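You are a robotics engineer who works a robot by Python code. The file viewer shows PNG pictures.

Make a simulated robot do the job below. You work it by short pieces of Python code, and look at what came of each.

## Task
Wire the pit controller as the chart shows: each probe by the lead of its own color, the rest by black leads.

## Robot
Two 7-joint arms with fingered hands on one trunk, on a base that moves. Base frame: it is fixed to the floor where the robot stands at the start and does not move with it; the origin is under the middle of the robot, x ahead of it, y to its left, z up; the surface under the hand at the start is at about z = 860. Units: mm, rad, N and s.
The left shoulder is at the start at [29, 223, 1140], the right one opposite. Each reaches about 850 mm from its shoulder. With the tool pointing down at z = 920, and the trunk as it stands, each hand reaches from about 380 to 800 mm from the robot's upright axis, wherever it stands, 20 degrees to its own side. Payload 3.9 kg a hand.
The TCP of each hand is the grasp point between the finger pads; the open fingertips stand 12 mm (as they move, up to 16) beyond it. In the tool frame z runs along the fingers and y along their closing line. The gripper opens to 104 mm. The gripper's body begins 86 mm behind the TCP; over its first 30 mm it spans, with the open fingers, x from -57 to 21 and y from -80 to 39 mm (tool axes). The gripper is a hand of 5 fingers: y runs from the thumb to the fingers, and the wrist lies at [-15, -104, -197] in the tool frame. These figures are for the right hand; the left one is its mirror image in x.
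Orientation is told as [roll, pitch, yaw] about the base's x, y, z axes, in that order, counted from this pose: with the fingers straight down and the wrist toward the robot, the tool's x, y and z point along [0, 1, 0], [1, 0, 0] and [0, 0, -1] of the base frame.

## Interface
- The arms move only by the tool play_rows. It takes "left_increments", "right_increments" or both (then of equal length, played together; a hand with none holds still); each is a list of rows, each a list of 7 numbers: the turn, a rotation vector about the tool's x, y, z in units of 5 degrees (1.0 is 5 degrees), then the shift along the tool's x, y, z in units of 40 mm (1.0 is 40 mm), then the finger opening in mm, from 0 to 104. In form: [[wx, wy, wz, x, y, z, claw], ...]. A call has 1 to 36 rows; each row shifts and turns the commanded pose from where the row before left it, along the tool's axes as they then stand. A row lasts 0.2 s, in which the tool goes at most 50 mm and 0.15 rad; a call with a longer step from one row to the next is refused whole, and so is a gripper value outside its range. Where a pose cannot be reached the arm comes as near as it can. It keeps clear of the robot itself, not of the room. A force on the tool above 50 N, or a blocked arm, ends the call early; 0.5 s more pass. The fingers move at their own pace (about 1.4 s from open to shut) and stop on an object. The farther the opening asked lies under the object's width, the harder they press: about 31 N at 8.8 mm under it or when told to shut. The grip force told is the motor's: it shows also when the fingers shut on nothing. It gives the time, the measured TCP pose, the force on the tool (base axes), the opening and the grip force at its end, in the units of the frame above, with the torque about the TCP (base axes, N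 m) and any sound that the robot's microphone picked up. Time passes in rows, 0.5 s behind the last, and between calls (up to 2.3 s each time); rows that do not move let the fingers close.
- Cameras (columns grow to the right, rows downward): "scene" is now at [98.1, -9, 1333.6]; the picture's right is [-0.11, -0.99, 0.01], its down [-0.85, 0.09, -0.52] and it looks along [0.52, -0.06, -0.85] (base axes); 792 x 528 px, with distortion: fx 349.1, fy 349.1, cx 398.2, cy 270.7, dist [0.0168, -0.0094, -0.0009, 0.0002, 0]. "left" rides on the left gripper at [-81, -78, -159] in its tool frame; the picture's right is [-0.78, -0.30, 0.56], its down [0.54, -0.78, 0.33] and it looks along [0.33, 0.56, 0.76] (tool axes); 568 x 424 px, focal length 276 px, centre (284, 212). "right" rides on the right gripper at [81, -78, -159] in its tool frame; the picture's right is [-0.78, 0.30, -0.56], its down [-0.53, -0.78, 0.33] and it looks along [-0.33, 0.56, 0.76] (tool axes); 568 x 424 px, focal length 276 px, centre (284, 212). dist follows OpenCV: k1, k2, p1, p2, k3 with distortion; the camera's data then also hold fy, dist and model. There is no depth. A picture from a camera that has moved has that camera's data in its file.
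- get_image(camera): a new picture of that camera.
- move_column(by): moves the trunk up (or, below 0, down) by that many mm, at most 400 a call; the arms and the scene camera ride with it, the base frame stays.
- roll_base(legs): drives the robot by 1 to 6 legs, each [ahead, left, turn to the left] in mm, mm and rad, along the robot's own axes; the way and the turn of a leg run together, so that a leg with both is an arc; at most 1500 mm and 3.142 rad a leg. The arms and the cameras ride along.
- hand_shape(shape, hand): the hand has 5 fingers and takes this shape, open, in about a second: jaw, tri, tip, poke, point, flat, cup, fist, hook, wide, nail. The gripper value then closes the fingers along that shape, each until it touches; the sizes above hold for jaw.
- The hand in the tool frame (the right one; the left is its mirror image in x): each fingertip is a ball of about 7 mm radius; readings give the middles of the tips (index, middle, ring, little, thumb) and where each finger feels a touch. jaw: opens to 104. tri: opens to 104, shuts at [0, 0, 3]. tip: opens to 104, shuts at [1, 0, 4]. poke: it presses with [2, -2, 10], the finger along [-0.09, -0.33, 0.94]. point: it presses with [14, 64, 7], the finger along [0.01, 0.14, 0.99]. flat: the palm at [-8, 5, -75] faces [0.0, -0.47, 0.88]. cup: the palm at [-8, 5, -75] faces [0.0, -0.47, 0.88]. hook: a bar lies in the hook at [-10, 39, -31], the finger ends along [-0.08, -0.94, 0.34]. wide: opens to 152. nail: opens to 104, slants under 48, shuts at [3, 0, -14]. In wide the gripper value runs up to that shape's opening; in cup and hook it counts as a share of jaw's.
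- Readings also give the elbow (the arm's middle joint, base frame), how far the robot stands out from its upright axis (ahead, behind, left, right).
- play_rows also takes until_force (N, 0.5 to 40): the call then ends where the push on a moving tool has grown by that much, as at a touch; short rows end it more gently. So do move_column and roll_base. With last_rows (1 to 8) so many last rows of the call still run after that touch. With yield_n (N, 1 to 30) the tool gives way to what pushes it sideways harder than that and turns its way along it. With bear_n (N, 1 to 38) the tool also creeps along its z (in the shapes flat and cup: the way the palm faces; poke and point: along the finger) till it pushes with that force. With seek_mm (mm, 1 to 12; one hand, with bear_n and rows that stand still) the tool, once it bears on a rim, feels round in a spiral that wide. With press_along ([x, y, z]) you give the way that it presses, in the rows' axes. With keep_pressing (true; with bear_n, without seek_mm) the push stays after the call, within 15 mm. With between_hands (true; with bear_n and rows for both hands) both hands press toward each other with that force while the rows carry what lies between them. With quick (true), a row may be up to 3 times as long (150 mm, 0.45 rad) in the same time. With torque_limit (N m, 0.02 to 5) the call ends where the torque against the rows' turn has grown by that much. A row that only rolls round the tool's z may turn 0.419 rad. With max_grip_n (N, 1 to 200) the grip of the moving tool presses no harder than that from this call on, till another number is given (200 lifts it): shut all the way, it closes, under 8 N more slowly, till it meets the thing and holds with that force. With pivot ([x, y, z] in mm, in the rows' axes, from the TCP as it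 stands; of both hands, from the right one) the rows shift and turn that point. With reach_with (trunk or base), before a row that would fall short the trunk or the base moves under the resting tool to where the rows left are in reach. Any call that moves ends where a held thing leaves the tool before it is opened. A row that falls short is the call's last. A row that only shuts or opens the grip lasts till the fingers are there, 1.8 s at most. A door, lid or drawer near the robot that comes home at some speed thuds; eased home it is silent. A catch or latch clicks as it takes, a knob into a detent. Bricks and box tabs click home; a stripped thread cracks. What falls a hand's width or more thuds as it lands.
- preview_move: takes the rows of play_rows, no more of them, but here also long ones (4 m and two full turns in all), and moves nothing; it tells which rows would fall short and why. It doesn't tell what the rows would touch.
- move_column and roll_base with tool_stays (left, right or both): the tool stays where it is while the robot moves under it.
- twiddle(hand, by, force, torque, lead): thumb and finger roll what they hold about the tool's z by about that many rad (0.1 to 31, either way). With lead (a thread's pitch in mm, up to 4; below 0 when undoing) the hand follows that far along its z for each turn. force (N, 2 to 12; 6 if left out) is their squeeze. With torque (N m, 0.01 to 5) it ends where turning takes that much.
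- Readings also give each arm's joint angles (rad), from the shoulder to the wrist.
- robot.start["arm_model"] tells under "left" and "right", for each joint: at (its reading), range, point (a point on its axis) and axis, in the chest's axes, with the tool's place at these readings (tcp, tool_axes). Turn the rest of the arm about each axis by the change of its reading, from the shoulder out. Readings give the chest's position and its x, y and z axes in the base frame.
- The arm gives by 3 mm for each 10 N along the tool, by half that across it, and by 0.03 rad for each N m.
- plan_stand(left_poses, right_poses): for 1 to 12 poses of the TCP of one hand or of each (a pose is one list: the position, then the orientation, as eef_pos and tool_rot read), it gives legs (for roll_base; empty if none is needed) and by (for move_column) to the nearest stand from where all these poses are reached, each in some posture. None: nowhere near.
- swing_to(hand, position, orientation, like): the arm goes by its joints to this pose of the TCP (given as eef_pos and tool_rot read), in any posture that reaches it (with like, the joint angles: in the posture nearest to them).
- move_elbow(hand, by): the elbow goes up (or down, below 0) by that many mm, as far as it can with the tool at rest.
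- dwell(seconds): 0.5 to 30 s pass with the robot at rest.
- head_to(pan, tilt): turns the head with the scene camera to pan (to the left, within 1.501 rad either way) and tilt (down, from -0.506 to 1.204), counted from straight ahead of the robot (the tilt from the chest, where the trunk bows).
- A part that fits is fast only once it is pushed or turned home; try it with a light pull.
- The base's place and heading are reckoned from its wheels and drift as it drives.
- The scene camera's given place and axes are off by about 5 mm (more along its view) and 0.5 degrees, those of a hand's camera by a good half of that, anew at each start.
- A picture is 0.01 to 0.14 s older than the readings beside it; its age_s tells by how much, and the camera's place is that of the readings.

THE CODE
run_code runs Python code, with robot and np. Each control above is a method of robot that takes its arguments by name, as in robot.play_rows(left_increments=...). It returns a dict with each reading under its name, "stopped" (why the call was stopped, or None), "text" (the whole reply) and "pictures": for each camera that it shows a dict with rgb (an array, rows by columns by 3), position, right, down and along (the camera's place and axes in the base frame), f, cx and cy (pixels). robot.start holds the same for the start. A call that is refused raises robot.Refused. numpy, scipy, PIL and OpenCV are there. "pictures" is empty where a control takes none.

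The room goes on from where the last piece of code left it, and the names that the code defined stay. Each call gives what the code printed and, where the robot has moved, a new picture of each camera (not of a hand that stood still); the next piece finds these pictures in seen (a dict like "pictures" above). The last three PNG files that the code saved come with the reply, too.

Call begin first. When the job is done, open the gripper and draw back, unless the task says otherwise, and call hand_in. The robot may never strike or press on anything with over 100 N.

Request:
begin()

```text
The code runs in /workdir/runs/start0.
time_s: 0.0
left_eef_pos: [528.5, 151.2, 1158.0]
left_tool_rot: [0.001, 0.001, 0.003]
left_ft_force: [0.8, -1.1, -0.8]
left_ft_torque: [-0.03, -0.03, 0.04]
left_gripper_width: 103.7
left_grasp_force: 0.0
left_shape: jaw
left_fingertips: [[-5.7, 57.4, 2.8], [10.8, 58.5, 4.0], [28.1, 59.5, 0.2], [43.8, 57.1, -18.7], [-1.0, -59.3, 1.9]]
left_joint angles: [1.606, 0.482, -0.784, 1.672, 0.972, -1.984, 0.822]
left_elbow: [325.4, 361.5, 1146.0]
right_eef_pos: [456.9, -301.0, 1155.1]
right_tool_rot: [0.001, 0.001, -0.001]
right_ft_force: [0.3, -0.5, 0.0]
right_ft_torque: [-0.01, -0.01, -0.01]
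right_gripper_width: 103.5
right_grasp_force: 0.0
right_shape: jaw
right_fingertips: [[6.1, 57.5, 3.2], [-11.4, 59.0, 3.9], [-27.7, 58.3, -0.1], [-43.4, 56.5, -18.2], [0.2, -58.6, 1.9]]
right_joint angles: [1.538, 0.969, -0.672, 1.911, -1.88, 1.922, -2.438]
right_elbow: [225.1, -485.9, 1135.6]
trunk travel left (down, up): [-257.0, 134.0]
robot x, y, heading: [2.2, 2.2, 0.002]
stands out: [605.0, 390.0, 440.0, 567.0]
chest position: [-9.7, -0.4, 1141.5]
chest axes: [[0.9977, 0.0001, -0.0675], [0.0, 1.0, 0.0008], [0.0675, -0.0008, 0.9977]]
head pan, tilt: [-0.106, 0.955]
at 0 s; pictures: scene, right, left
```

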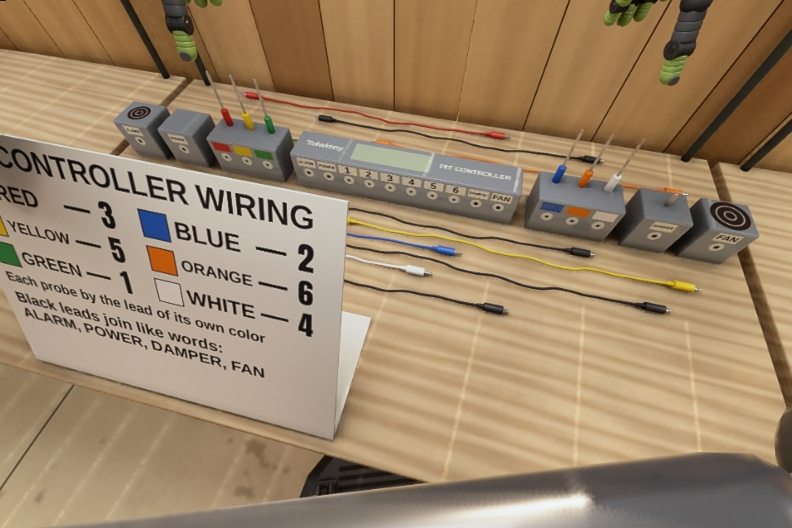

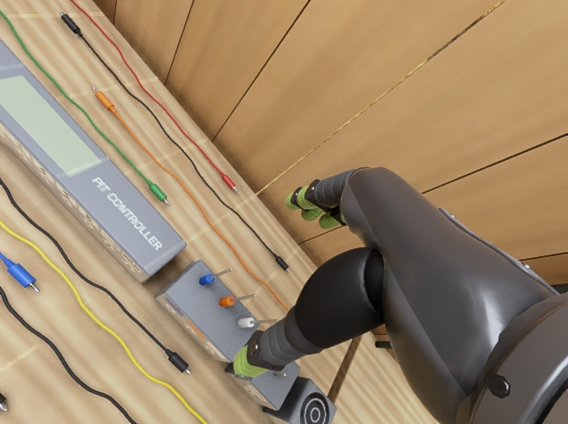

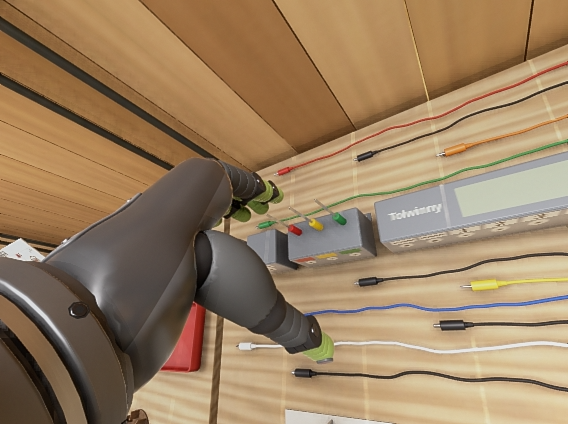

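```python
import numpy as np, cv2, os
from PIL import Image
print(os.getcwd())
print(robot.start.keys())
for k,v in robot.start['pictures'].items():
    print(k,{a:(b if a!='rgb' else b.shape) for a,b in v.items()})
print(robot.start['arm_model'])
im=robot.start['pictures']['scene']['rgb']
Image.fromarray(im).resize((1584,1056),Image.LANCZOS).save('s0.png')
print([m for m in dir(robot) if not m.startswith('_')])
```

```text
/workdir/runs/start0
dict_keys(['stopped', 'text', 'time_s', 'left_eef_pos', 'left_tool_rot', 'left_ft_force', 'left_ft_torque', 'left_gripper_width', 'left_grasp_force', 'left_shape', 'left_fingertips', 'left_joint angles', 'left_elbow', 'right_eef_pos', 'right_tool_rot', 'right_ft_force', 'right_ft_torque', 'right_gripper_width', 'right_grasp_force', 'right_shape', 'right_fingertips', 'right_joint angles', 'right_elbow', 'trunk travel left (down, up)', 'robot x, y, heading', 'stands out', 'chest position', 'chest axes', 'head pan, tilt', 'pictures', 'arm_model'])
scene {'position': array([  98.1,   -9. , 1333.6]), 'right': array([-0.106 , -0.9944,  0.0064]), 'down': array([-0.8486,  0.0871, -0.5218]), 'along': array([ 0.5183, -0.0607, -0.853 ]), 'f': 349.1, 'cx': 398.2, 'cy': 270.7, 'fy': 349.1, 'dist': array([ 0.0168, -0.0094, -0.0009,  0.0002,  0.    ]), 'model': 'radial', 'age_s': 0.072, 'rgb': (528, 792, 3)}
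right {'position': array([ 378.2, -221. , 1313.7]), 'right': array([ 0.2964, -0.7772,  0.5552]), 'down': array([-0.7776, -0.5339, -0.3321]), 'along': array([ 0.5545, -0.3333, -0.7625]), 'f': 276.3, 'cx': 284.0, 'cy': 212.0, 'age_s': 0.062, 'rgb': (424, 568, 3)}
left {'position': array([ 450.7,   70.5, 1316.8]), 'right': array([-0.2954, -0.7762, -0.5571]), 'down': array([-0.7788,  0.5334, -0.3302]), 'along': array([ 0.5533,  0.3363, -0.762 ]), 'f': 276.3, 'cx': 284.0, 'cy': 212.0, 'age_s': 0.09, 'rgb': (424, 568, 3)}
{'left': {'at': [1.60658, 0.48223, -0.784, 1.67255, 0.97215, -1.98461, 0.82118], 'range': [[-1.15192, 2.96706], [-0.40143, 2.56563], [-2.56563, 2.56563], [0.03491, 2.51327], [-2.86234, 2.86234], [-2.00713, 2.00713], [-3.00197, 3.00197]], 'point': [[38.2, 154.4, 0.4], [38.2, 223.9, 0.4], [125.2, 269.5, 3.6], [334.2, 363.4, 25.5], [372.7, 306.6, 96.6], [415.8, 169.1, 243.3], [451.8, 169.0, 201.7]], 'axis': [[-0.0001, -1.0, 0.0008], [-0.0373, 0.0008, 0.9993], [-0.8854, -0.4638, -0.0327], [0.3545, -0.6279, -0.6929], [-0.2094, 0.6689, -0.7132], [-0.5531, -0.6826, -0.4778], [-0.6541, 0.0006, 0.7564]], 'slides': [False, False, False, False, False, False, False], 'tcp': [533.3, 153.9, 53.5], 'tool_axes': [[-0.0009, 1.0, -0.0016], [0.9977, 0.001, 0.0672], [0.0672, -0.0015, -0.9977]]}, 'right': {'at': [1.53833, 0.96796, -0.67143, 1.91079, -1.88059, 1.92161, -2.43857], 'range': [[-1.15192, 2.96706], [-0.40143, 2.56563], [-2.56563, 2.56563], [0.03491, 2.51327], [-2.86234, 2.86234], [-2.00713, 2.00713], [-3.00197, 3.00197]], 'point': [[38.2, -152.6, 0.7], [38.1, -222.2, 0.7], [93.8, -303.1, -0.9], [234.5, -485.0, 10.5], [279.4, -439.3, 85.8], [344.5, -314.3, 235.5], [380.6, -314.4, 193.9]], 'axis': [[-0.0001, -1.0, 0.0008], [-0.0309, -0.0008, -0.9995], [0.5667, -0.8238, -0.0169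], [-0.6254, -0.4434, 0.642], [0.3167, 0.6078, 0.7282], [-0.4886, 0.7626, -0.424], [0.6548, -0.0008, -0.7558]], 'slides': [False, False, False, False, False, False, False], 'tcp': [462.2, -299.5, 45.8], 'tool_axes': [[0.0001, 1.0, -0.001], [0.9977, 0.0, 0.068], [0.068, -0.001, -0.9977]]}}
['Refused', 'start']
at 0 s; pictures: s0.png
```

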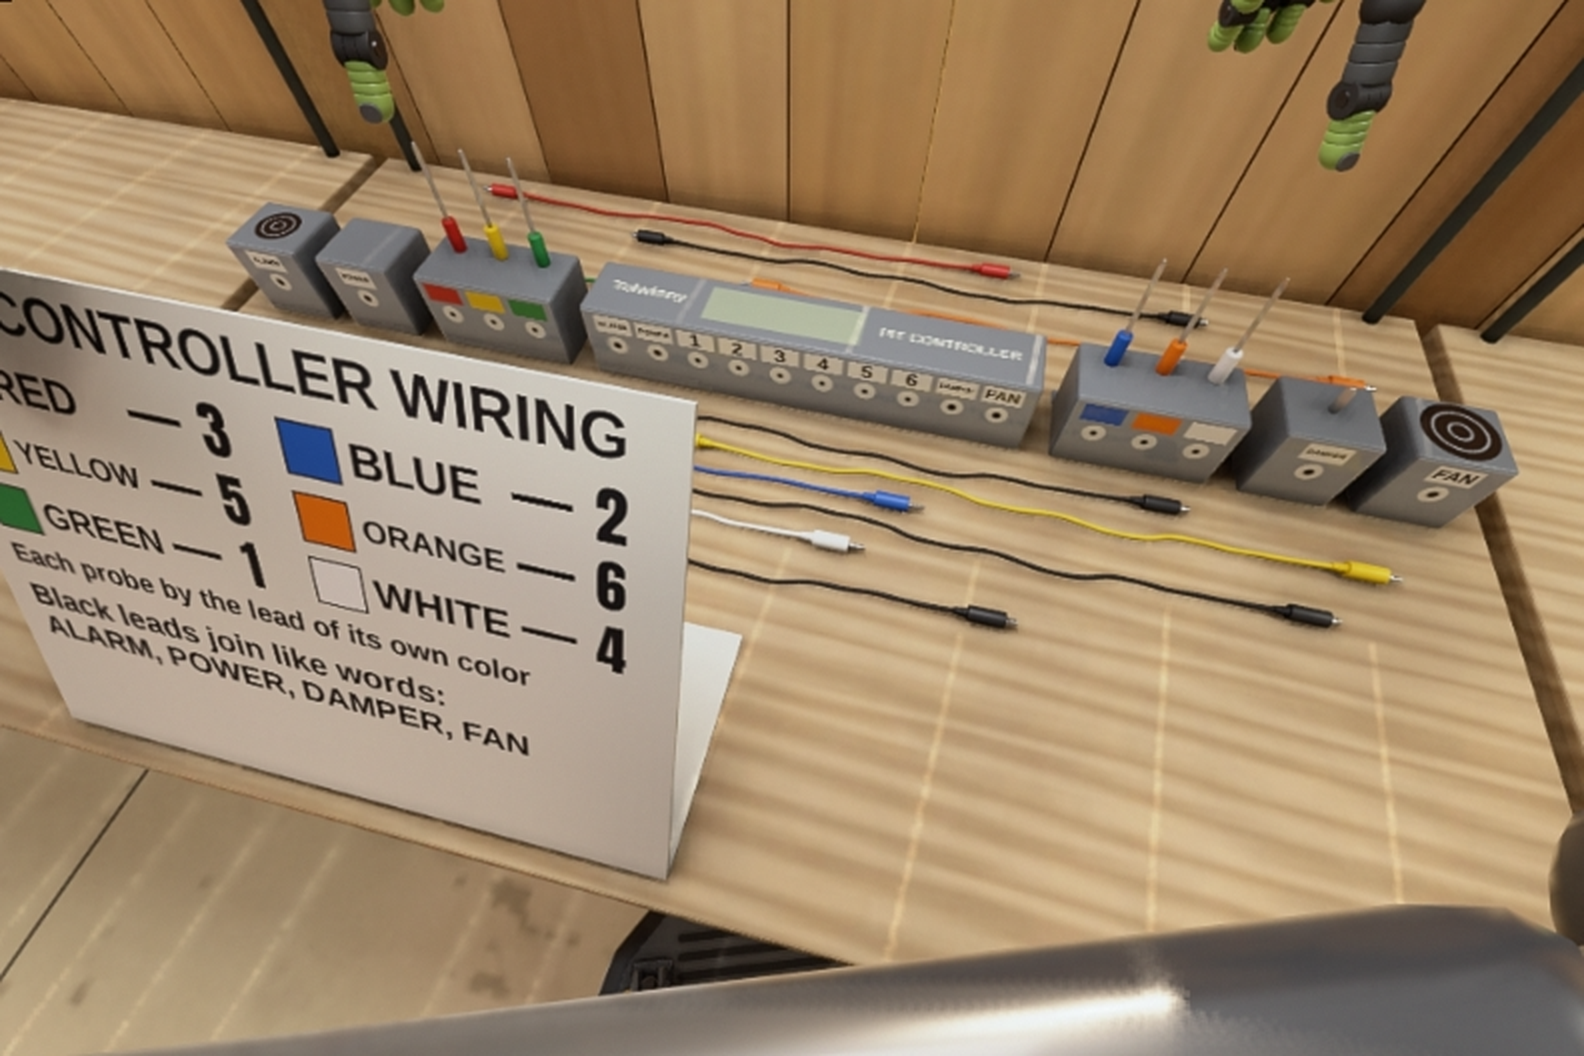

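```python
import time
from scipy.spatial.transform import Rotation as Rot
np.set_printoptions(precision=2,suppress=True,linewidth=160)
def ray(p,u,v):
    fy=p.get('fy',p['f'])
    if 'dist' in p and p['dist'] is not None:
        K=np.array([[p['f'],0,p['cx']],[0,fy,p['cy']],[0,0,1.]])
        x,y=cv2.undistortPoints(np.array([[[u,v]]],float),K,np.array(p['dist'],float)).ravel()
    else:
        x=(u-p['cx'])/p['f'];y=(v-p['cy'])/fy
    d=x*np.array(p['right'])+y*np.array(p['down'])+np.array(p['along'])
    return np.array(p['position'],float),d/np.linalg.norm(d)
def onz(p,u,v,z):
    o,d=ray(p,u,v);return o+d*(z-o[2])/d[2]
def proj(p,X):
    X=np.atleast_2d(np.array(X,float))-np.array(p['position'])
    c=np.stack([X@p['right'],X@p['down'],X@p['along']],1)
    x=c[:,0]/c[:,2];y=c[:,1]/c[:,2]
    if 'dist' in p and p['dist'] is not None:
        k1,k2,p1,p2,k3=p['dist'];r2=x*x+y*y
        f=1+k1*r2+k2*r2**2+k3*r2**3
        x,y=x*f+2*p1*x*y+p2*(r2+2*x*x),y*f+p1*(r2+2*y*y)+2*p2*x*y
    return np.stack([p['cx']+p['f']*x,p['cy']+p.get('fy',p['f'])*y],1).squeeze()
def tri(obs):
    A=np.zeros((3,3));b=np.zeros(3)
    rs=[ray(*o) for o in obs]
    for o,d in rs:
        M=np.eye(3)-np.outer(d,d);A+=M;b+=M@o
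    X=np.linalg.solve(A,b)
    return X,[np.linalg.norm(np.cross(X-o,d)) for o,d in rs]
S0=robot.start['pictures']
s=S0['scene']
for n,(u,v) in dict(chartR=(333,440),chartL=(37,359),chartBack=(370,317),ctrlR=(510,224),ctrlL=(298,184),fanR=(720,263),blk=(495,309),wht=(416,271),blu=(445,250),yel=(684,286),wall1=(400,116),wall2=(690,158)).items():
    print(n,onz(s,u,v,860))
r=robot.head_to(pan=0.5,tilt=0.9)
print(r['text'])
```

```text
chartR [152.66  62.33 860.  ]
chartL [295.49 461.16 860.  ]
chartBack [310.75   7.   860.  ]
ctrlR [ 460.32 -245.41  860.  ]
ctrlL [593.32 123.14 860.  ]
fanR [ 346.94 -559.48  860.  ]
blk [ 304.5  -179.21  860.  ]
wht [382.42 -70.8  860.  ]
blu [ 417.81 -123.82  860.  ]
yel [ 312.78 -479.42  860.  ]
wall1 [776.74 -88.26 860.  ]
wall2 [ 585.99 -643.74  860.  ]
time_s: 1.4
left_eef_pos: [528.8, 151.4, 1158.0]
left_tool_rot: [0.001, 0.003, 0.003]
left_ft_force: [0.4, 0.0, 0.3]
left_ft_torque: [-0.02, 0.02, 0.0]
left_gripper_width: 103.7
left_grasp_force: 0.0
left_shape: jaw
left_fingertips: [[-5.7, 57.4, 2.8], [10.8, 58.5, 4.0], [28.1, 59.5, 0.2], [43.8, 57.1, -18.7], [-1.0, -59.3, 1.9]]
left_joint angles: [1.607, 0.482, -0.785, 1.67, 0.972, -1.984, 0.82]
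left_elbow: [326.0, 363.0, 1146.4]
right_eef_pos: [457.2, -300.8, 1154.8]
right_tool_rot: [0.003, 0.001, -0.001]
right_ft_force: [0.2, -0.2, -0.6]
right_ft_torque: [-0.01, 0.02, -0.03]
right_gripper_width: 103.5
right_grasp_force: 0.1
right_shape: jaw
right_fingertips: [[6.1, 57.5, 3.2], [-11.4, 59.0, 3.9], [-27.7, 58.3, -0.1], [-43.4, 56.5, -18.2], [0.2, -58.6, 1.9]]
right_joint angles: [1.538, 0.967, -0.672, 1.909, -1.881, 1.922, -2.438]
right_elbow: [223.9, -489.5, 1133.8]
trunk travel left (down, up): [-257.0, 134.0]
robot x, y, heading: [2.2, 2.2, 0.002]
stands out: [605.0, 390.0, 440.0, 567.0]
chest position: [-9.7, -0.4, 1141.5]
chest axes: [[0.9977, 0.0001, -0.0675], [0.0, 1.0, 0.0008], [0.0675, -0.0008, 0.9977]]
head pan, tilt: [0.499, 0.899]
at 1 s; pictures: scene
```

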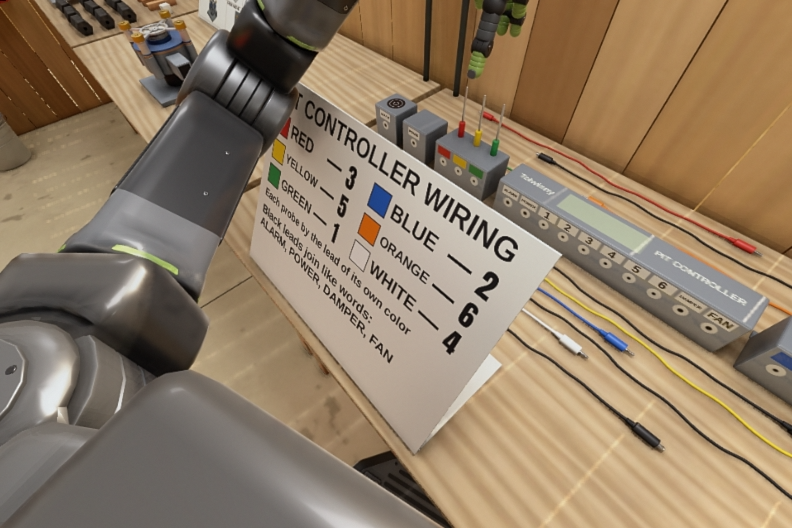

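```python
R0=np.array([[0,1,0],[1,0,0],[0,0,-1.]]).T
def rpy2R(r): return Rot.from_euler('xyz',r).as_matrix()@R0
def R2rpy(R): return Rot.from_matrix(R@R0.T).as_euler('xyz')
S1=seen['scene']
print(tri([(s,348,201),(S1,560,254)]), tri([(s,333,440),(S1,416,454)]))
g=robot.get_image(camera='right')
print(g.keys()); print(g['text'])
th=np.radians(-19.9); A=np.array([np.cos(th),np.sin(th),0]);B=np.array([-np.sin(th),np.cos(th),0]);Z=np.array([0,0,1.])
T=np.stack([A,B,Z])
o,d=ray(s,348,201); t=(110-o@B)/(d@B); print('chart top',T@(o+t*d))
o,d=ray(S1,560,254); t=(110-o@B)/(d@B); print('chart top',T@(o+t*d))
L=S0['left'];Rr=S0['right']
for n,obs in dict(redL=[(s,250,95),(L,283,172)],blkL=[(s,325,118),(L,365,156)],redR=[(s,497,135),(Rr,228,183)],blkR=[(s,589,159),(Rr,281,264)],blk1R=[(s,580,252),(Rr,178,362)],blu=[(s,445,250),(Rr,20,275)],
   probetipB=[(s,582,130),(Rr,231,269)],probeB=[(s,556,182),(Rr,202,282)],probetipG=[(s,254,78),(L,318,200)]).items():
    X,e=tri(obs);print(n,T@X,np.round(e,1))
```

```text
(array([ 307.  ,   10.38, 1108.86]), [np.float64(1.2342323799132424), np.float64(1.2342323799135102)]) (array([149.72,  59.96, 875.15]), [np.float64(1.1871720278434663), np.float64(1.1871720278434204)])
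dict_keys(['stopped', 'text', 'taken', 'pictures'])
taken
chart top [ 276.37  110.   1121.  ]
chart top [ 267.03  110.   1126.97]
redL [738.79 519.37 867.53] [1.2 1.2]
blkL [708.73 332.87 864.14] [1. 1.]
redR [746.56 -31.52 860.08] [2.6 2.6]
blkR [ 718.43 -217.17  860.27] [4.9 4.9]
blk1R [ 481.58 -192.18  863.42] [3.5 3.5]
blu [428.64  22.77 866.95] [3.2 3.2]
probetipB [ 560.74 -126.07 1023.72] [3.2 3.2]
probeB [ 558.52 -126.76  929.6 ] [2.5 2.5]
probetipG [ 554.27  358.41 1031.19] [1.7 1.7]
at 1 s; pictures: none, as the robot has not moved
```

```python
def rows_still(claw,n=1): return [[0,0,0,0,0,0,claw]]*n
r=robot.head_to(pan=-0.5,tilt=0.45)
ims=[]
for sh in ['tri','tip','nail']:
    r=robot.hand_shape(shape=sh,hand='right')
    for c in [40,22,10,0]:
        r=robot.play_rows(right_increments=rows_still(c,2))
        print(sh,c,r['right_gripper_width'],r['right_fingertips'],r['right_eef_pos'], list(r['pictures'].keys()))
        if c==10:
            a=robot.get_image(camera='right')['pictures']['right']['rgb'];b=robot.get_image(camera='scene')['pictures']['scene']
            u,v=proj(b,r['right_eef_pos']);u=int(u);v=int(v)
            crop=b['rgb'][max(0,v-150):v+62,u-106:u+106]
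            ims.append(np.hstack([a,cv2.resize(crop,(424,424),interpolation=cv2.INTER_CUBIC)]))
Image.fromarray(np.vstack(ims)).save('shapes.png')
print(r['text'])
```

```text
tri 40 38.5 [[9.9, 26.8, 3.9], [-9.2, 26.6, 4.1], [-25.1, -7.0, -55.3], [-36.5, -7.3, -61.7], [0.2, -28.0, 2.8]] [456.1, -300.4, 1155.7] []
tri 22 18.3 [[8.8, 17.8, 4.1], [-8.2, 17.7, 4.1], [-25.1, -7.0, -55.3], [-35.3, -8.2, -62.1], [0.1, -17.8, 3.1]] [456.2, -300.3, 1155.6] []
tri 10 8.8 [[9.0, 12.4, 3.5], [-7.7, 11.9, 4.8], [-25.1, -7.0, -55.3], [-35.3, -8.2, -62.1], [-0.2, -13.6, 2.6]] [456.2, -300.3, 1155.6] []
tri 0 0.3 [[7.3, 4.2, 4.4], [-10.2, 1.1, 3.4], [-24.4, -7.3, -60.4], [-36.4, -7.6, -65.8], [0.1, 1.0, 0.7]] [456.2, -300.3, 1155.6] []
tip 40 37.1 [[0.5, 26.5, 3.6], [-9.0, -4.3, -46.9], [-24.9, -6.7, -54.6], [-36.1, -7.9, -61.0], [-0.5, -27.5, 2.6]] [456.2, -300.3, 1155.6] []
tip 22 19.1 [[-0.8, 17.2, 3.3], [-8.3, -3.7, -47.0], [-24.9, -6.7, -54.6], [-36.9, -7.8, -62.6], [0.0, -17.6, 3.1]] [456.2, -300.3, 1155.6] []
tip 10 10.3 [[0.8, 10.6, 4.1], [-9.0, -3.5, -47.0], [-24.9, -6.7, -54.6], [-36.9, -7.8, -62.6], [0.0, -11.5, 2.7]] [456.2, -300.3, 1155.6] []
tip 0 0.1 [[3.0, 3.1, 3.3], [-8.5, -4.3, -51.1], [-25.3, -7.0, -59.2], [-36.3, -8.2, -65.4], [-4.1, -2.2, 0.8]] [456.2, -300.3, 1155.6] []
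nail 40 40.3 [[2.0, 26.7, -14.3], [-9.2, -3.9, -47.5], [-25.7, -7.5, -55.8], [-35.6, -7.8, -62.2], [1.3, -27.4, -15.0]] [456.2, -300.3, 1155.6] []
nail 22 21.3 [[2.7, 17.2, -14.1], [-9.0, -4.0, -47.9], [-25.7, -7.5, -55.8], [-35.6, -7.8, -62.2], [2.3, -17.2, -15.7]] [456.2, -300.3, 1155.6] []
nail 10 10.2 [[3.4, 12.5, -14.5], [-8.3, -3.9, -47.3], [-25.2, -7.7, -55.3], [-37.1, -7.9, -61.7], [1.8, -13.7, -15.4]] [456.2, -300.3, 1155.6] []
nail 0 0.1 [[5.0, 3.3, -13.7], [-8.4, -4.7, -51.5], [-25.0, -7.3, -59.8], [-36.0, -8.0, -65.0], [2.0, -5.3, -15.8]] [456.2, -300.3, 1155.6] []
time_s: 24.0
left_eef_pos: [528.8, 151.4, 1158.0]
left_tool_rot: [0.001, 0.003, 0.003]
left_ft_force: [0.3, 0.8, 0.0]
left_mean force: [0.0, -0.13, -0.16]
left_ft_torque: [0.01, 0.04, -0.02]
left_gripper_width: 103.7
left_grasp_force: 0.1
left_shape: jaw
left_fingertips: [[-5.7, 57.4, 2.8], [10.8, 58.5, 4.0], [28.1, 59.5, 0.2], [43.8, 57.1, -18.7], [-1.0, -59.3, 1.9]]
left_joint angles: [1.607, 0.482, -0.785, 1.67, 0.972, -1.984, 0.82]
left_elbow: [326.0, 363.0, 1146.4]
right_eef_pos: [456.2, -300.3, 1155.6]
right_tool_rot: [0.003, 0.001, -0.001]
right_ft_force: [0.3, 0.3, -0.4]
right_mean force: [-0.24, -0.03, 0.11]
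right_ft_torque: [-0.03, -0.01, -0.01]
right_gripper_width: 0.1
right_grasp_force: 30.6
right_shape: nail
right_fingertips: [[5.0, 3.3, -13.7], [-8.4, -4.7, -51.5], [-25.0, -7.3, -59.8], [-36.0, -8.0, -65.0], [2.0, -5.3, -15.8]]
right_joint angles: [1.543, 0.967, -0.67, 1.911, -1.878, 1.927, -2.436]
right_elbow: [225.9, -485.1, 1135.3]
right joints allow a turn about the tool's z of: [2.269, -0.524]
trunk travel left (down, up): [-257.0, 134.0]
robot x, y, heading: [2.2, 2.2, 0.002]
stands out: [605.0, 390.0, 440.0, 567.0]
chest position: [-9.7, -0.4, 1141.5]
chest axes: [[0.9977, 0.0001, -0.0675], [0.0, 1.0, 0.0008], [0.0675, -0.0008, 0.9977]]
head pan, tilt: [-0.497, 0.449]
at 24 s; pictures: scene, right, shapes.png
```

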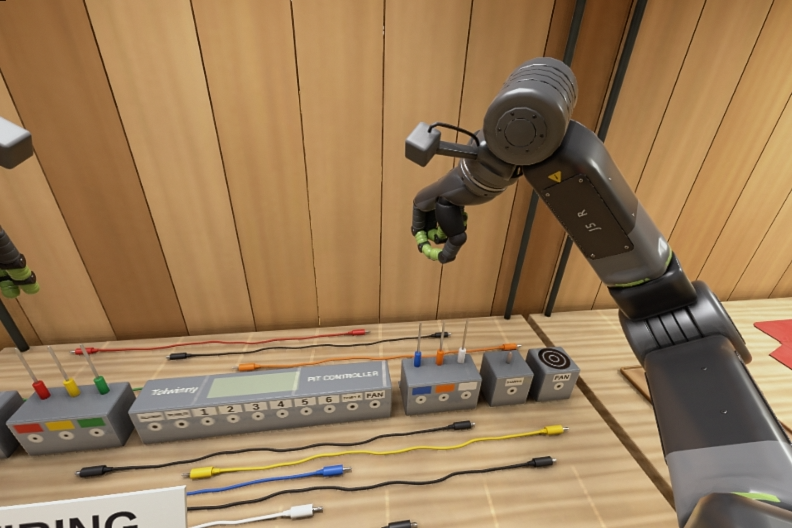

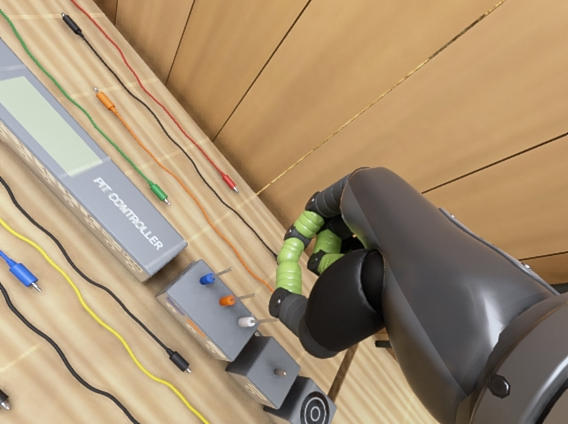

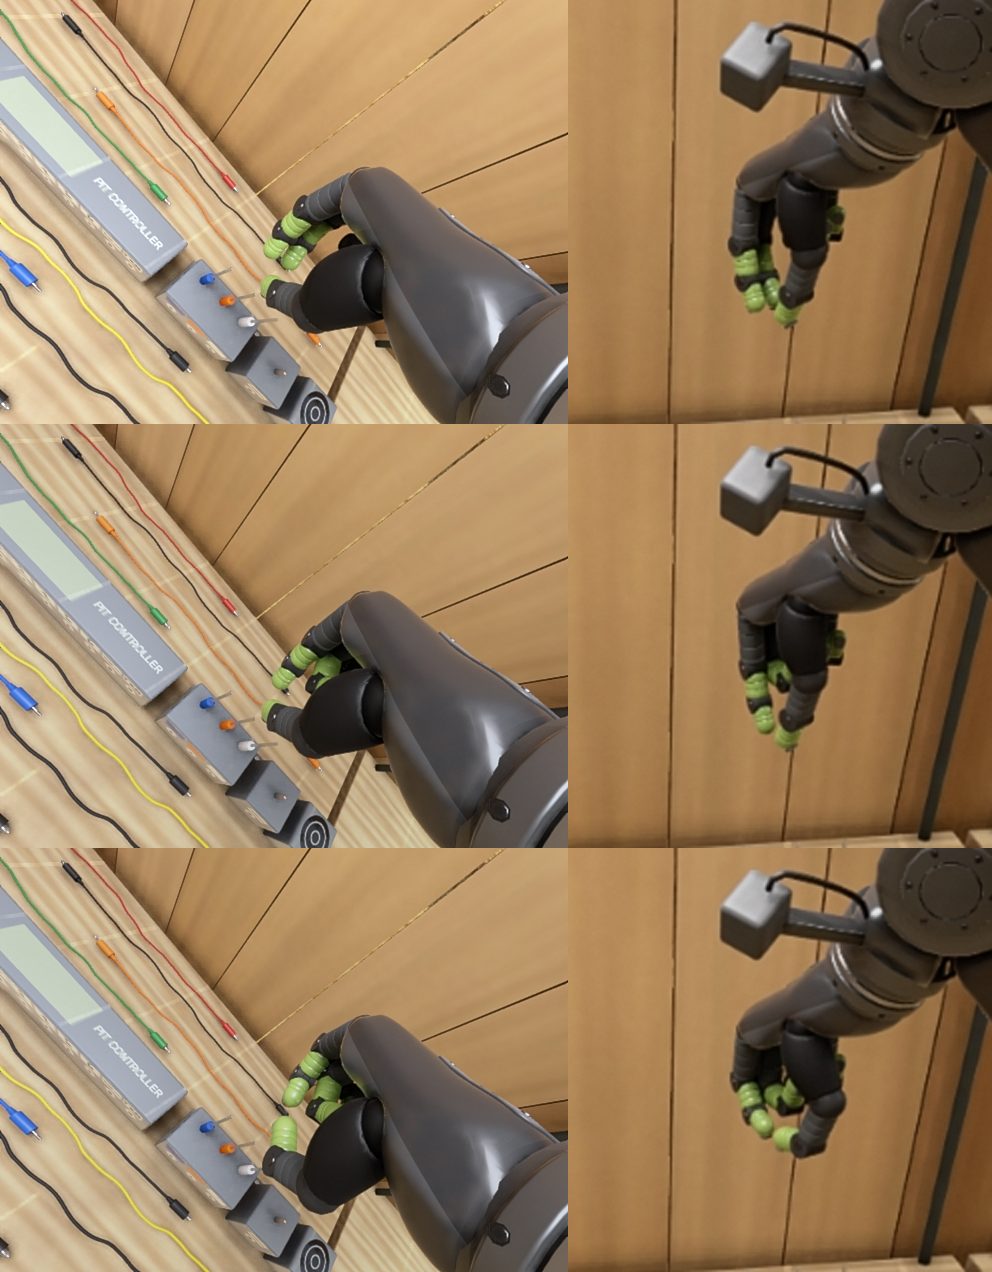

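```python
from scipy.optimize import least_squares
AM=robot.start['arm_model']
ST=dict(r)
def upd(r):
    global ST
    ST.update({k:v for k,v in r.items() if k!='pictures'}); return r
def chest():
    return np.array(ST['chest position']),np.array(ST['chest axes']).T
def rodr(a,t):
    K=np.array([[0,-a[2],a[1]],[a[2],0,-a[0]],[-a[1],a[0],0]]);return np.eye(3)+np.sin(t)*K+(1-np.cos(t))*K@K
_AM={h:dict(at=np.array(m['at']),P=np.array(m['point']),ax=np.array(m['axis'])/np.linalg.norm(m['axis'],axis=1)[:,None],tcp=np.array(m['tcp']),R=np.array(m['tool_axes']).T,rng=np.array(m['range'])) for h,m in AM.items()}
def fk(h,q,ch=None):
    m=_AM[h];cp,cR=ch if ch is not None else chest()
    R=cR.copy();t=cp.copy();pts=[]
    for i in range(7):
        pts.append(R@m['P'][i]+t)
        Ri=rodr(m['ax'][i],q[i]-m['at'][i]);ti=m['P'][i]-Ri@m['P'][i]
        t=R@ti+t;R=R@Ri
    return R@m['tcp']+t,R@m['R'],np.array(pts)
for h in ['left','right']:
    p,R,pts=fk(h,ST[h+'_joint angles']);print(p,ST[h+'_eef_pos'],R2rpy(R),pts[3],ST[h+'_elbow'])
r=upd(robot.hand_shape(shape='tri',hand='right'))
r=upd(robot.hand_shape(shape='tri',hand='left'))
ims=[]
for pan,tilt in [(1.2,1.0),(0.3,1.2),(-0.6,1.2),(-1.4,0.8)]:
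    r=upd(robot.head_to(pan=pan,tilt=tilt))
    ims.append(robot.get_image(camera='scene')['pictures']['scene']['rgb'])
Image.fromarray(np.vstack([np.hstack(ims[:2]),np.hstack(ims[2:])])).save('around.png')
r=upd(robot.head_to(pan=-0.3,tilt=0.8))
```

```text
[ 526.46  153.71 1158.81] [528.8, 151.4, 1158.0] [-0.  0.  0.] [ 325.49  362.93 1144.78] [326.0, 363.0, 1146.4]
[ 453.38 -299.8  1157.58] [456.2, -300.3, 1155.6] [ 0. -0. -0.] [ 225.22 -485.21 1136.67] [225.9, -485.1, 1135.3]
at 34 s; pictures: scene, right, around.png
```

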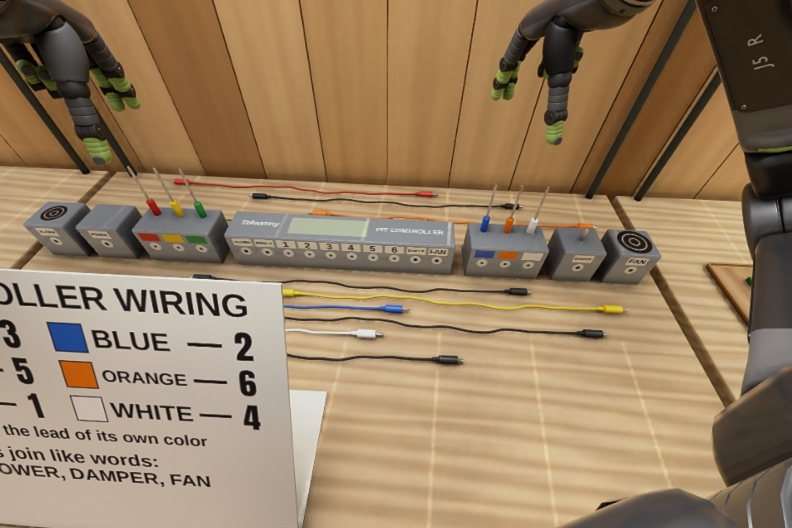

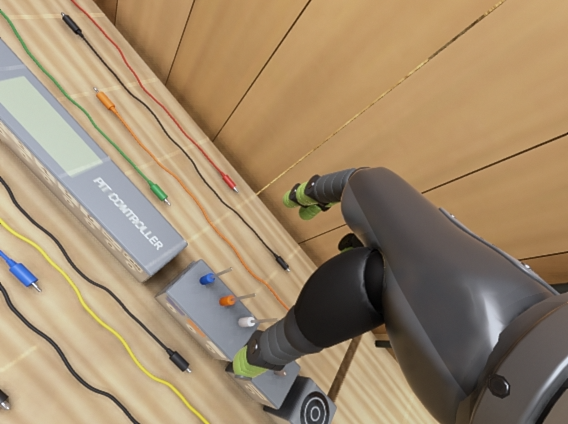

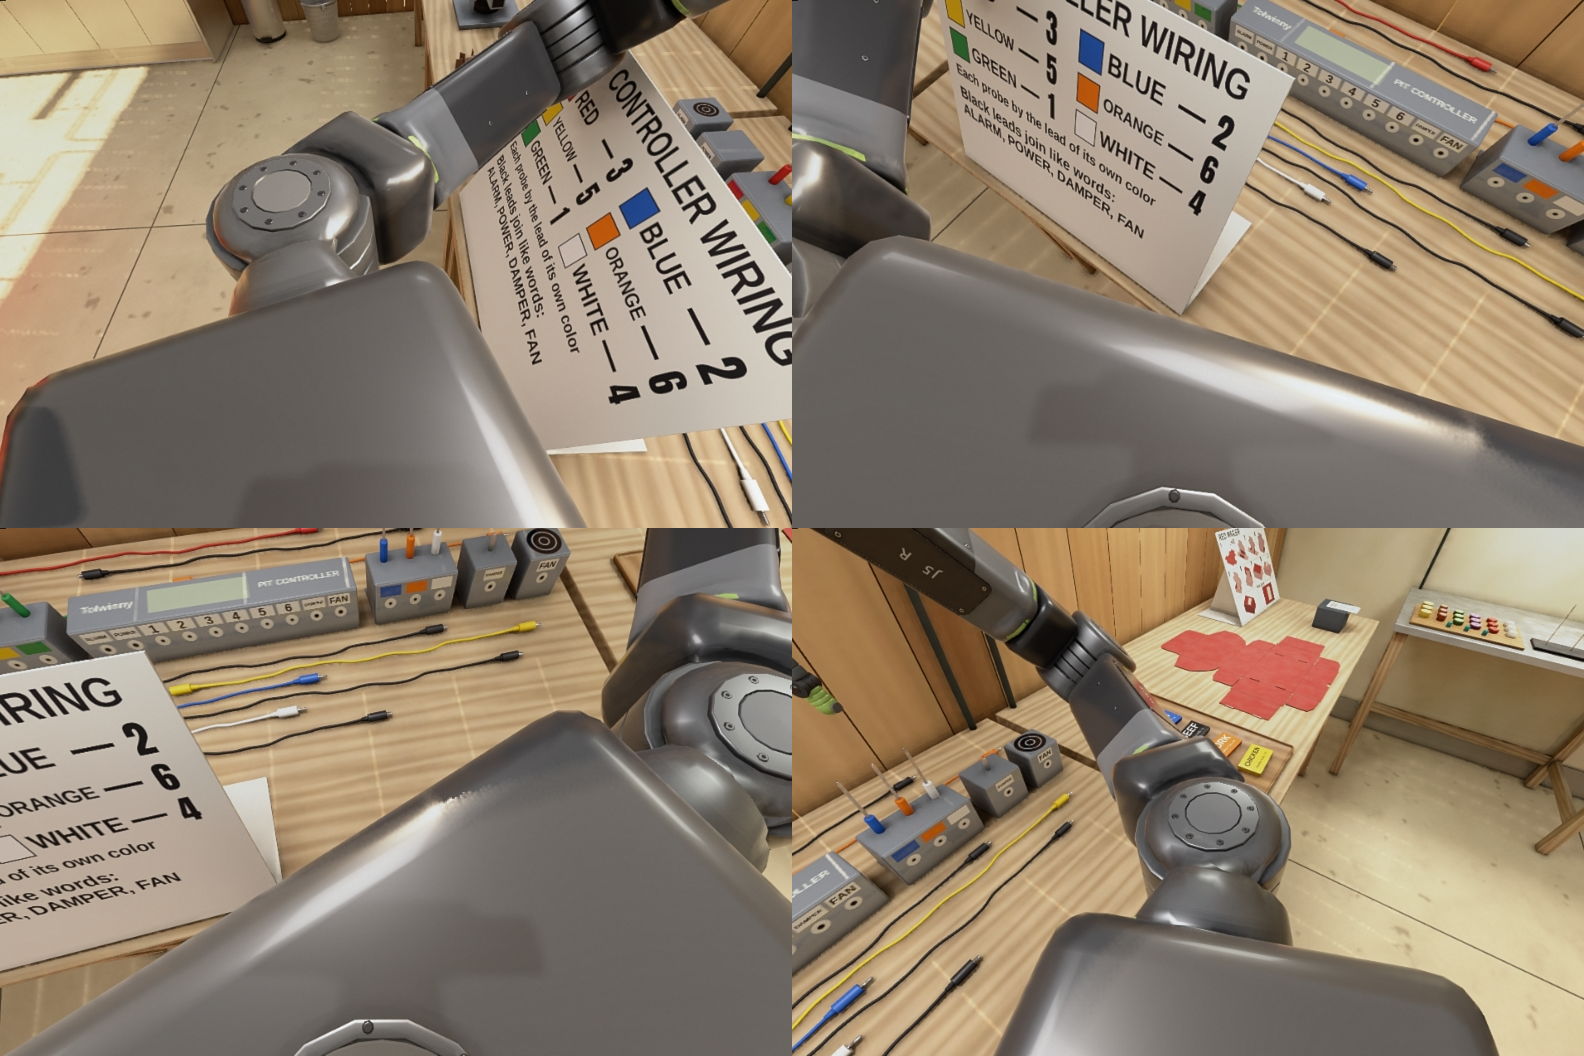

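```python
r=upd(robot.move_column(by=130))
print(r['text'])
def pose(h): return np.array(ST[h+'_eef_pos'],float),rpy2R(ST[h+'_tool_rot'])
CLAW={'left':104,'right':104}
def mkrows(p0,Ra,p1,Rb,claw,step=30,astep=0.12,nmin=1):
    rv=Rot.from_matrix(Ra.T@Rb).as_rotvec();d=p1-p0
    n=int(max(nmin,np.ceil(np.linalg.norm(d)/step),np.ceil(np.linalg.norm(rv)/astep)))
    rows=[];R=Ra.copy();dR=Rot.from_rotvec(rv/n).as_matrix()
    for i in range(n):
        rows.append([float(x) for x in list(np.degrees(rv/n)/5)+list(R.T@(d/n)/40)+[claw]]);R=R@dR
    return rows
def ik(h,p,R,q0,ch=None,wel=0.0,wq=0.3):
    m=_AM[h];q0=np.clip(np.array(q0,float),m['rng'][:,0]+1e-3,m['rng'][:,1]-1e-3)
    def f(q):
        pp,RR,pts=fk(h,q,ch)
        return np.r_[pp-p,300*Rot.from_matrix(RR.T@R).as_rotvec(),wq*(q-q0),wel*(1700-pts[3][2])]
    s=least_squares(f,q0,bounds=(m['rng'][:,0],m['rng'][:,1]),max_nfev=60)
    return s.x,np.linalg.norm(s.fun[:6])
```

```text
time_s: 36.6
left_eef_pos: [528.5, 152.1, 1288.0]
left_tool_rot: [0.001, -0.001, 0.003]
left_ft_force: [-1.1, -0.9, 0.2]
left_ft_torque: [0.0, -0.02, 0.01]
left_gripper_width: 102.4
left_grasp_force: 0.1
left_shape: tri
left_fingertips: [[-7.3, 58.0, 2.9], [9.6, 59.2, 4.4], [25.1, -7.9, -55.2], [37.1, -9.4, -61.9], [0.2, -60.4, 2.3]]
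left_joint angles: [1.48, 0.403, -0.684, 1.604, 0.838, -2.012, 0.717]
left_elbow: [317.9, 341.7, 1259.8]
right_eef_pos: [456.5, -300.5, 1285.8]
right_tool_rot: [-0.002, -0.002, 0.001]
right_ft_force: [-0.2, -0.1, 0.1]
right_ft_torque: [-0.01, 0.02, 0.07]
right_gripper_width: 101.1
right_grasp_force: 0.0
right_shape: tri
right_fingertips: [[8.8, 58.2, 2.5], [-9.2, 59.1, 4.0], [-24.9, -7.4, -55.1], [-36.3, -8.4, -61.9], [0.3, -58.5, 2.0]]
right_joint angles: [1.573, 0.995, -0.836, 1.857, -1.855, 1.819, -2.443]
right_elbow: [202.4, -488.0, 1284.5]
trunk travel left (down, up): [-387.0, 4.0]
robot x, y, heading: [2.2, 2.2, 0.002]
stands out: [605.0, 304.0, 417.0, 570.0]
chest position: [-27.6, -0.8, 1272.0]
chest axes: [[1.0, 0.0, -0.0021], [0.0, 1.0, 0.0009], [0.0021, -0.0009, 1.0]]
head pan, tilt: [-0.298, 0.801]
at 37 s; pictures: scene, right, left
```

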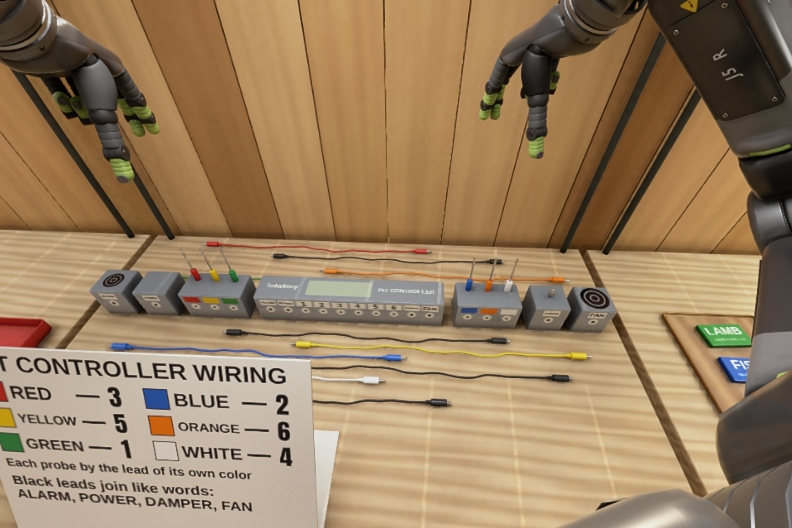

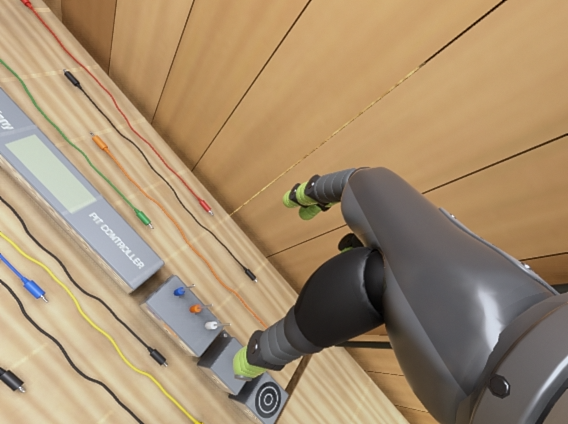

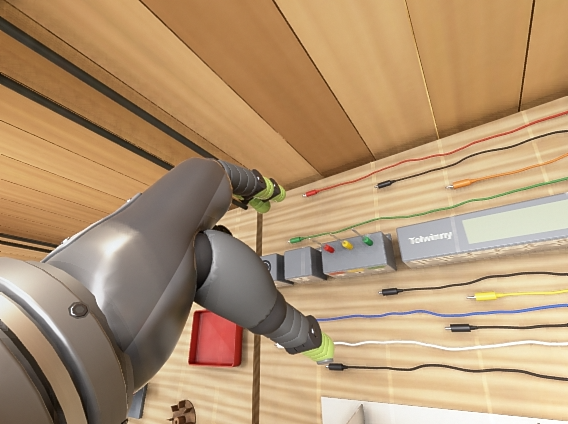

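```python
def Rplug(h,dirv,roll=0,tilt=0):
    # tool orientation with the pin (camera side x) along horizontal dirv
    x=np.array(dirv,float);x/=np.linalg.norm(x)
    if h=='left': x=-x
    z=np.array([0,0,-1.]);y=np.cross(z,x)
    R=np.stack([x,y,z],1)
    sg=1 if h=='right' else -1
    return R@Rot.from_rotvec([roll,0,0]).as_matrix()
def seg_pts(a,b,n=12): return a+(b-a)*np.linspace(0,1,n)[:,None]
def chart_dist(P):
    Q=P@T.T
    db=np.maximum(0,np.maximum(105-Q[:,1],Q[:,1]-540))
    p0=np.array([120,860.]);p1=np.array([278,1125.])
    az=Q[:,[0,2]];t=np.clip((az-p0)@(p1-p0)/((p1-p0)@(p1-p0)),0,1)
    return np.hypot(np.linalg.norm(az-(p0+t[:,None]*(p1-p0)),axis=1),db)
def arm_clear(h,q,ch=None):
    p,R,pts=fk(h,q,ch)
    P=np.vstack([seg_pts(pts[1],pts[3]),seg_pts(pts[3],pts[5]),seg_pts(pts[5],pts[6],4)])
    return chart_dist(P).min()
def stand(a,b,hd,z=1272,back=-28):
    Rz=Rot.from_euler('z',hd).as_matrix();return (a*A+b*B+Rz@np.array([back,0,z]),Rz)
rng=np.random.default_rng(0)
def best(h,p,R,ch,n=6):
    out=[]
    for k in range(n):
        m=_AM[h];q0=m['rng'][:,0]+(m['rng'][:,1]-m['rng'][:,0])*rng.uniform(.1,.9,7)
        q,e=ik(h,p,R,q0,ch,wel=0.004,wq=0.05)
        if e<1.5: out.append((arm_clear(h,q,ch),q))
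    return max(out,key=lambda x:x[0]) if out else None
t0=time.time()
for nm,ch in [('now',chest()),('al0',stand(0,0,th)),('al120',stand(0,120,th))]:
    for h,bs in [('right',[-370,-130,30,150,220]),('left',[30,150,290,450,630])]:
        for b in bs:
            o=best(h,490*A+b*B+890*Z,Rplug(h,A),ch,4)
            print(nm,h,b,None if o is None else (round(o[0]),o[1]))
print(time.time()-t0)
```

```text
now right -370 (391, array([-1.11,  2.57, -0.11,  1.75,  1.59, -0.77,  2.8 ]))
now right -130 (239, array([ 1.74,  0.44, -2.48,  1.6 , -1.51,  1.38, -0.15]))
now right 30 (173, array([ 1.69, -0.07, -2.57,  1.16,  2.04, -1.39,  2.88]))
now right 150 (73, array([ 1.25, -0.4 , -1.7 ,  0.2 ,  1.16, -1.82,  2.56]))
now right 220 None
now left 30 None
now left 150 (86, array([ 1.52, -0.37, -2.39,  0.8 , -1.48,  1.44, -0.73]))
now left 290 (54, array([ 1.39,  0.07, -1.93,  1.  ,  1.1 , -1.57,  2.28]))
now left 450 (75, array([ 1.55,  0.2 , -2.37,  0.88,  1.44, -1.19,  2.08]))
now left 630 None
al0 right -370 (421, array([ 1.49,  0.71, -2.06,  1.43,  1.12, -1.5 ,  2.44]))
al0 right -130 (239, array([ 1.45,  0.15, -2.02,  1.23,  1.33, -1.68,  2.72]))
al0 right 30 (136, array([ 1.4 , -0.4 , -2.21,  0.59,  1.62, -1.67,  2.58]))
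al0 right 150 None
al0 right 220 None
al0 left 30 (98, array([ 1.42, -0.15, -2.05,  0.92,  1.44, -1.7 ,  2.69]))
al0 left 150 (18, array([ 0.54, -0.4 , -0.03,  1.27, -1.01, -1.87,  1.52]))
al0 left 290 (43, array([ 1.21,  0.61, -1.61,  1.43,  0.9 , -1.8 ,  2.45]))
al0 left 450 (97, array([ 1.61,  0.78, -2.29,  1.36, -1.94,  1.3 , -0.8 ]))
al0 left 630 (89, array([ 1.61,  0.83, -2.57,  0.9 ,  1.49, -0.93,  1.88]))
al120 right -370 (366, array([ 1.69,  0.77, -2.47,  1.3 , -1.85,  1.17, -0.86]))
al120 right -130 (236, array([ 1.53,  0.43, -2.13,  1.41, -1.86,  1.55, -0.5 ]))
al120 right 30 (153, array([ 1.62, -0.09, -2.39,  1.13, -1.41,  1.45, -0.42]))
al120 right 150 (86, array([ 1.4 , -0.4 , -2.21,  0.59, -1.52,  1.67, -0.56]))
al120 right 220 None
al120 left 30 None
al120 left 150 (90, array([ 1.39, -0.14, -1.98,  0.92,  1.36, -1.74,  2.68]))
al120 left 290 (138, array([ 1.63,  0.14, -2.35,  1.31, -1.57,  1.44, -0.41]))
al120 left 450 (86, array([ 1.44,  0.65, -1.98,  1.44,  1.1 , -1.58,  2.5 ]))
al120 left 630 (133, array([ 1.58, -0.12,  2.25,  1.26,  0.58,  0.46, -2.04]))
5.9319422245025635
at 37 s; pictures: none, as the robot has not moved
```

```python
CAM={'right':dict(p=np.array([81,-78,-159.])),'left':dict(p=np.array([-81,-78,-159.]))}
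for h in CAM:
    p,R=np.array(robot.start[h+'_eef_pos']),rpy2R(robot.start[h+'_tool_rot']);c=S0[h]
    CAM[h]['p']=R.T@(c['position']-p);CAM[h]['R']=R.T@np.stack([c['right'],c['down'],c['along']],1)
    print(CAM[h])
def ik_look(h,cpos,tgt,q0,wq=3):
    m=_AM[h];d=(tgt-cpos)/np.linalg.norm(tgt-cpos);q0=np.array(q0)
    def f(q):
        p,R,pts=fk(h,q)
        return np.r_[p+R@CAM[h]['p']-cpos,300*(R@CAM[h]['R'][:,2]-d),wq*(q-q0)]
    s=least_squares(f,np.clip(q0,m['rng'][:,0]+.06,m['rng'][:,1]-.06),bounds=(m['rng'][:,0]+.05,m['rng'][:,1]-.05))
    return s.x,np.linalg.norm(s.fun[:6])
q,e=ik_look('right',-230*A-560*B+1080*Z,200*A+100*B+100*Z,ST['right_joint angles'])
p,R,pts=fk('right',q);print(q,e,T@p,R2rpy(R),pts@T.T)
```

```text
{'p': array([  80.08,  -78.94, -158.44]), 'R': array([[-0.78, -0.54, -0.33],
       [ 0.3 , -0.78,  0.56],
       [-0.56,  0.33,  0.76]])}
{'p': array([ -80.31,  -78.2 , -158.8 ]), 'R': array([[-0.78,  0.54,  0.33],
       [-0.3 , -0.78,  0.56],
       [ 0.56,  0.33,  0.76]])}
[ 2.71  1.76  0.71  1.73  1.27  1.42 -1.68] 0.13424585230505912 [-141.02 -483.77  925.08] [-0.15  0.15  1.43] [[  62.18 -140.63 1272.48]
 [  85.88 -206.07 1272.37]
 [ 111.19 -299.43 1255.24]
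 [ 151.56 -521.54 1209.92]
 [  59.7  -546.62 1183.32]
 [-139.98 -558.78 1135.86]
 [-139.   -531.71 1087.9 ]]
at 37 s; pictures: none, as the robot has not moved
```

```python
def brief(r,h):
    print('stop',r['stopped'],'| T',T@np.array(r[h+'_eef_pos']),'rpy',r[h+'_tool_rot'],'F',T@np.array(r[h+'_ft_force']),'w',r[h+'_gripper_width'],'g',r[h+'_grasp_force'],'q',r[h+'_joint angles'])
    extra=[l for l in r['text'].split('\n') if not any(l.startswith(k) for k in ('time_s','left_e','right_e','left_tool','right_tool','left_ft','right_ft','left_gr','right_gr','left_shape','right_shape','left_fingertips','right_fingertips','left_joint','right_joint','trunk travel','robot x','stands out','chest','head pan','left_mean','right_mean','left joints allow','right joints allow'))]
    if extra: print('  >>',extra)
def swing(h,p,R,like=None):
    kw={} if like is None else dict(like=[float(x) for x in like])
    r=upd(robot.swing_to(hand=h,position=[float(x) for x in p],orientation=[float(x) for x in R2rpy(R)],**kw));brief(r,h);return r
pl=p.copy();pl[2]=1050
r=swing('right',-0*A-600*B+1150*Z,rpy2R([-0.1,0.1,0.9]),like=q)
r=swing('right',pl,R,like=q)
```

```text
stop None | T [  -0.8  -600.64 1149.2 ] rpy [-0.099, 0.106, 0.904] F [-0.65 -0.55  0.1 ] w 101.1 g 0.0 q [2.716, 1.264, 0.501, 1.489, 0.995, 2.007, -0.775]
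stop None | T [-141.35 -484.44 1050.5 ] rpy [-0.149, 0.155, 1.428] F [-0.37 -0.45  0.1 ] w 101.1 g 0.1 q [2.543, 1.665, 0.574, 1.831, 1.131, 1.648, -1.831]
at 49 s; pictures: scene, right
```

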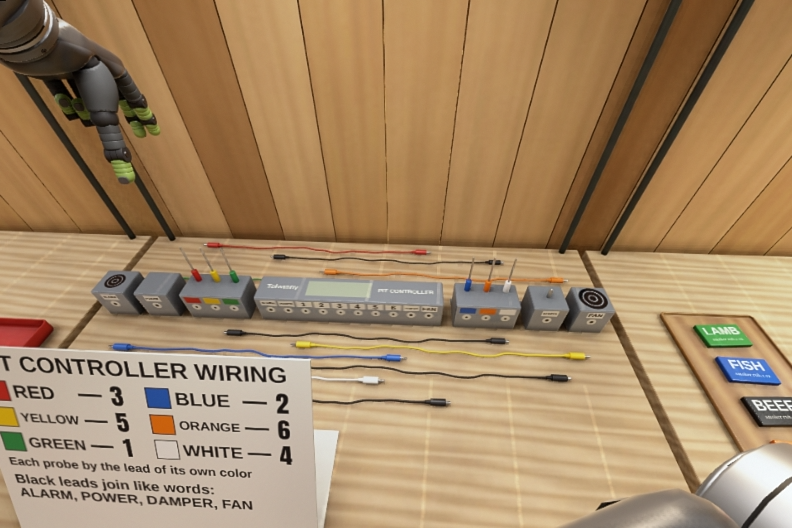

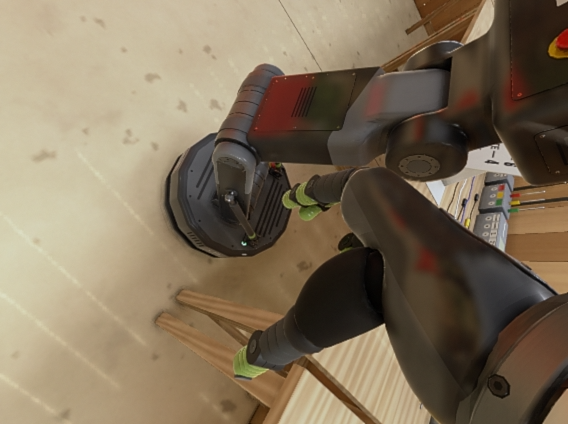

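```python
c=seen['right']
for n,(u,v) in dict(foot1=(179,297),foot2=(159,319),footL=(408,32),base1=(166,200),base2=(215,256),base3=(180,157)).items(): print(n,T@onz(c,u,v,0))
for n,(u,v) in dict(edge1=(305,370),edge2=(280,420),edge3=(437,205),edge4=(485,5)).items(): print(n,T@onz(c,u,v,860))
Image.fromarray(np.rot90(c['rgb']).copy()).resize((848,1136),Image.LANCZOS).save('a.png')
print(ST['stands out'])
```

```text
foot1 [ 163.01 -425.18    0.  ]
foot2 [ 160.38 -531.39    0.  ]
footL [ 148.59 2853.74    0.  ]
base1 [-161.4  -177.87    0.  ]
base2 [ 164.08 -198.89    0.  ]
base3 [-260.19    2.07    0.  ]
edge1 [ 113.18 -481.73  860.  ]
edge2 [ 113.28 -554.43  860.  ]
edge3 [282.39  96.72 860.  ]
edge4 [  94.53 1472.55  860.  ]
[602.0, 374.0, 417.0, 613.0]
at 49 s; pictures: a.png
```

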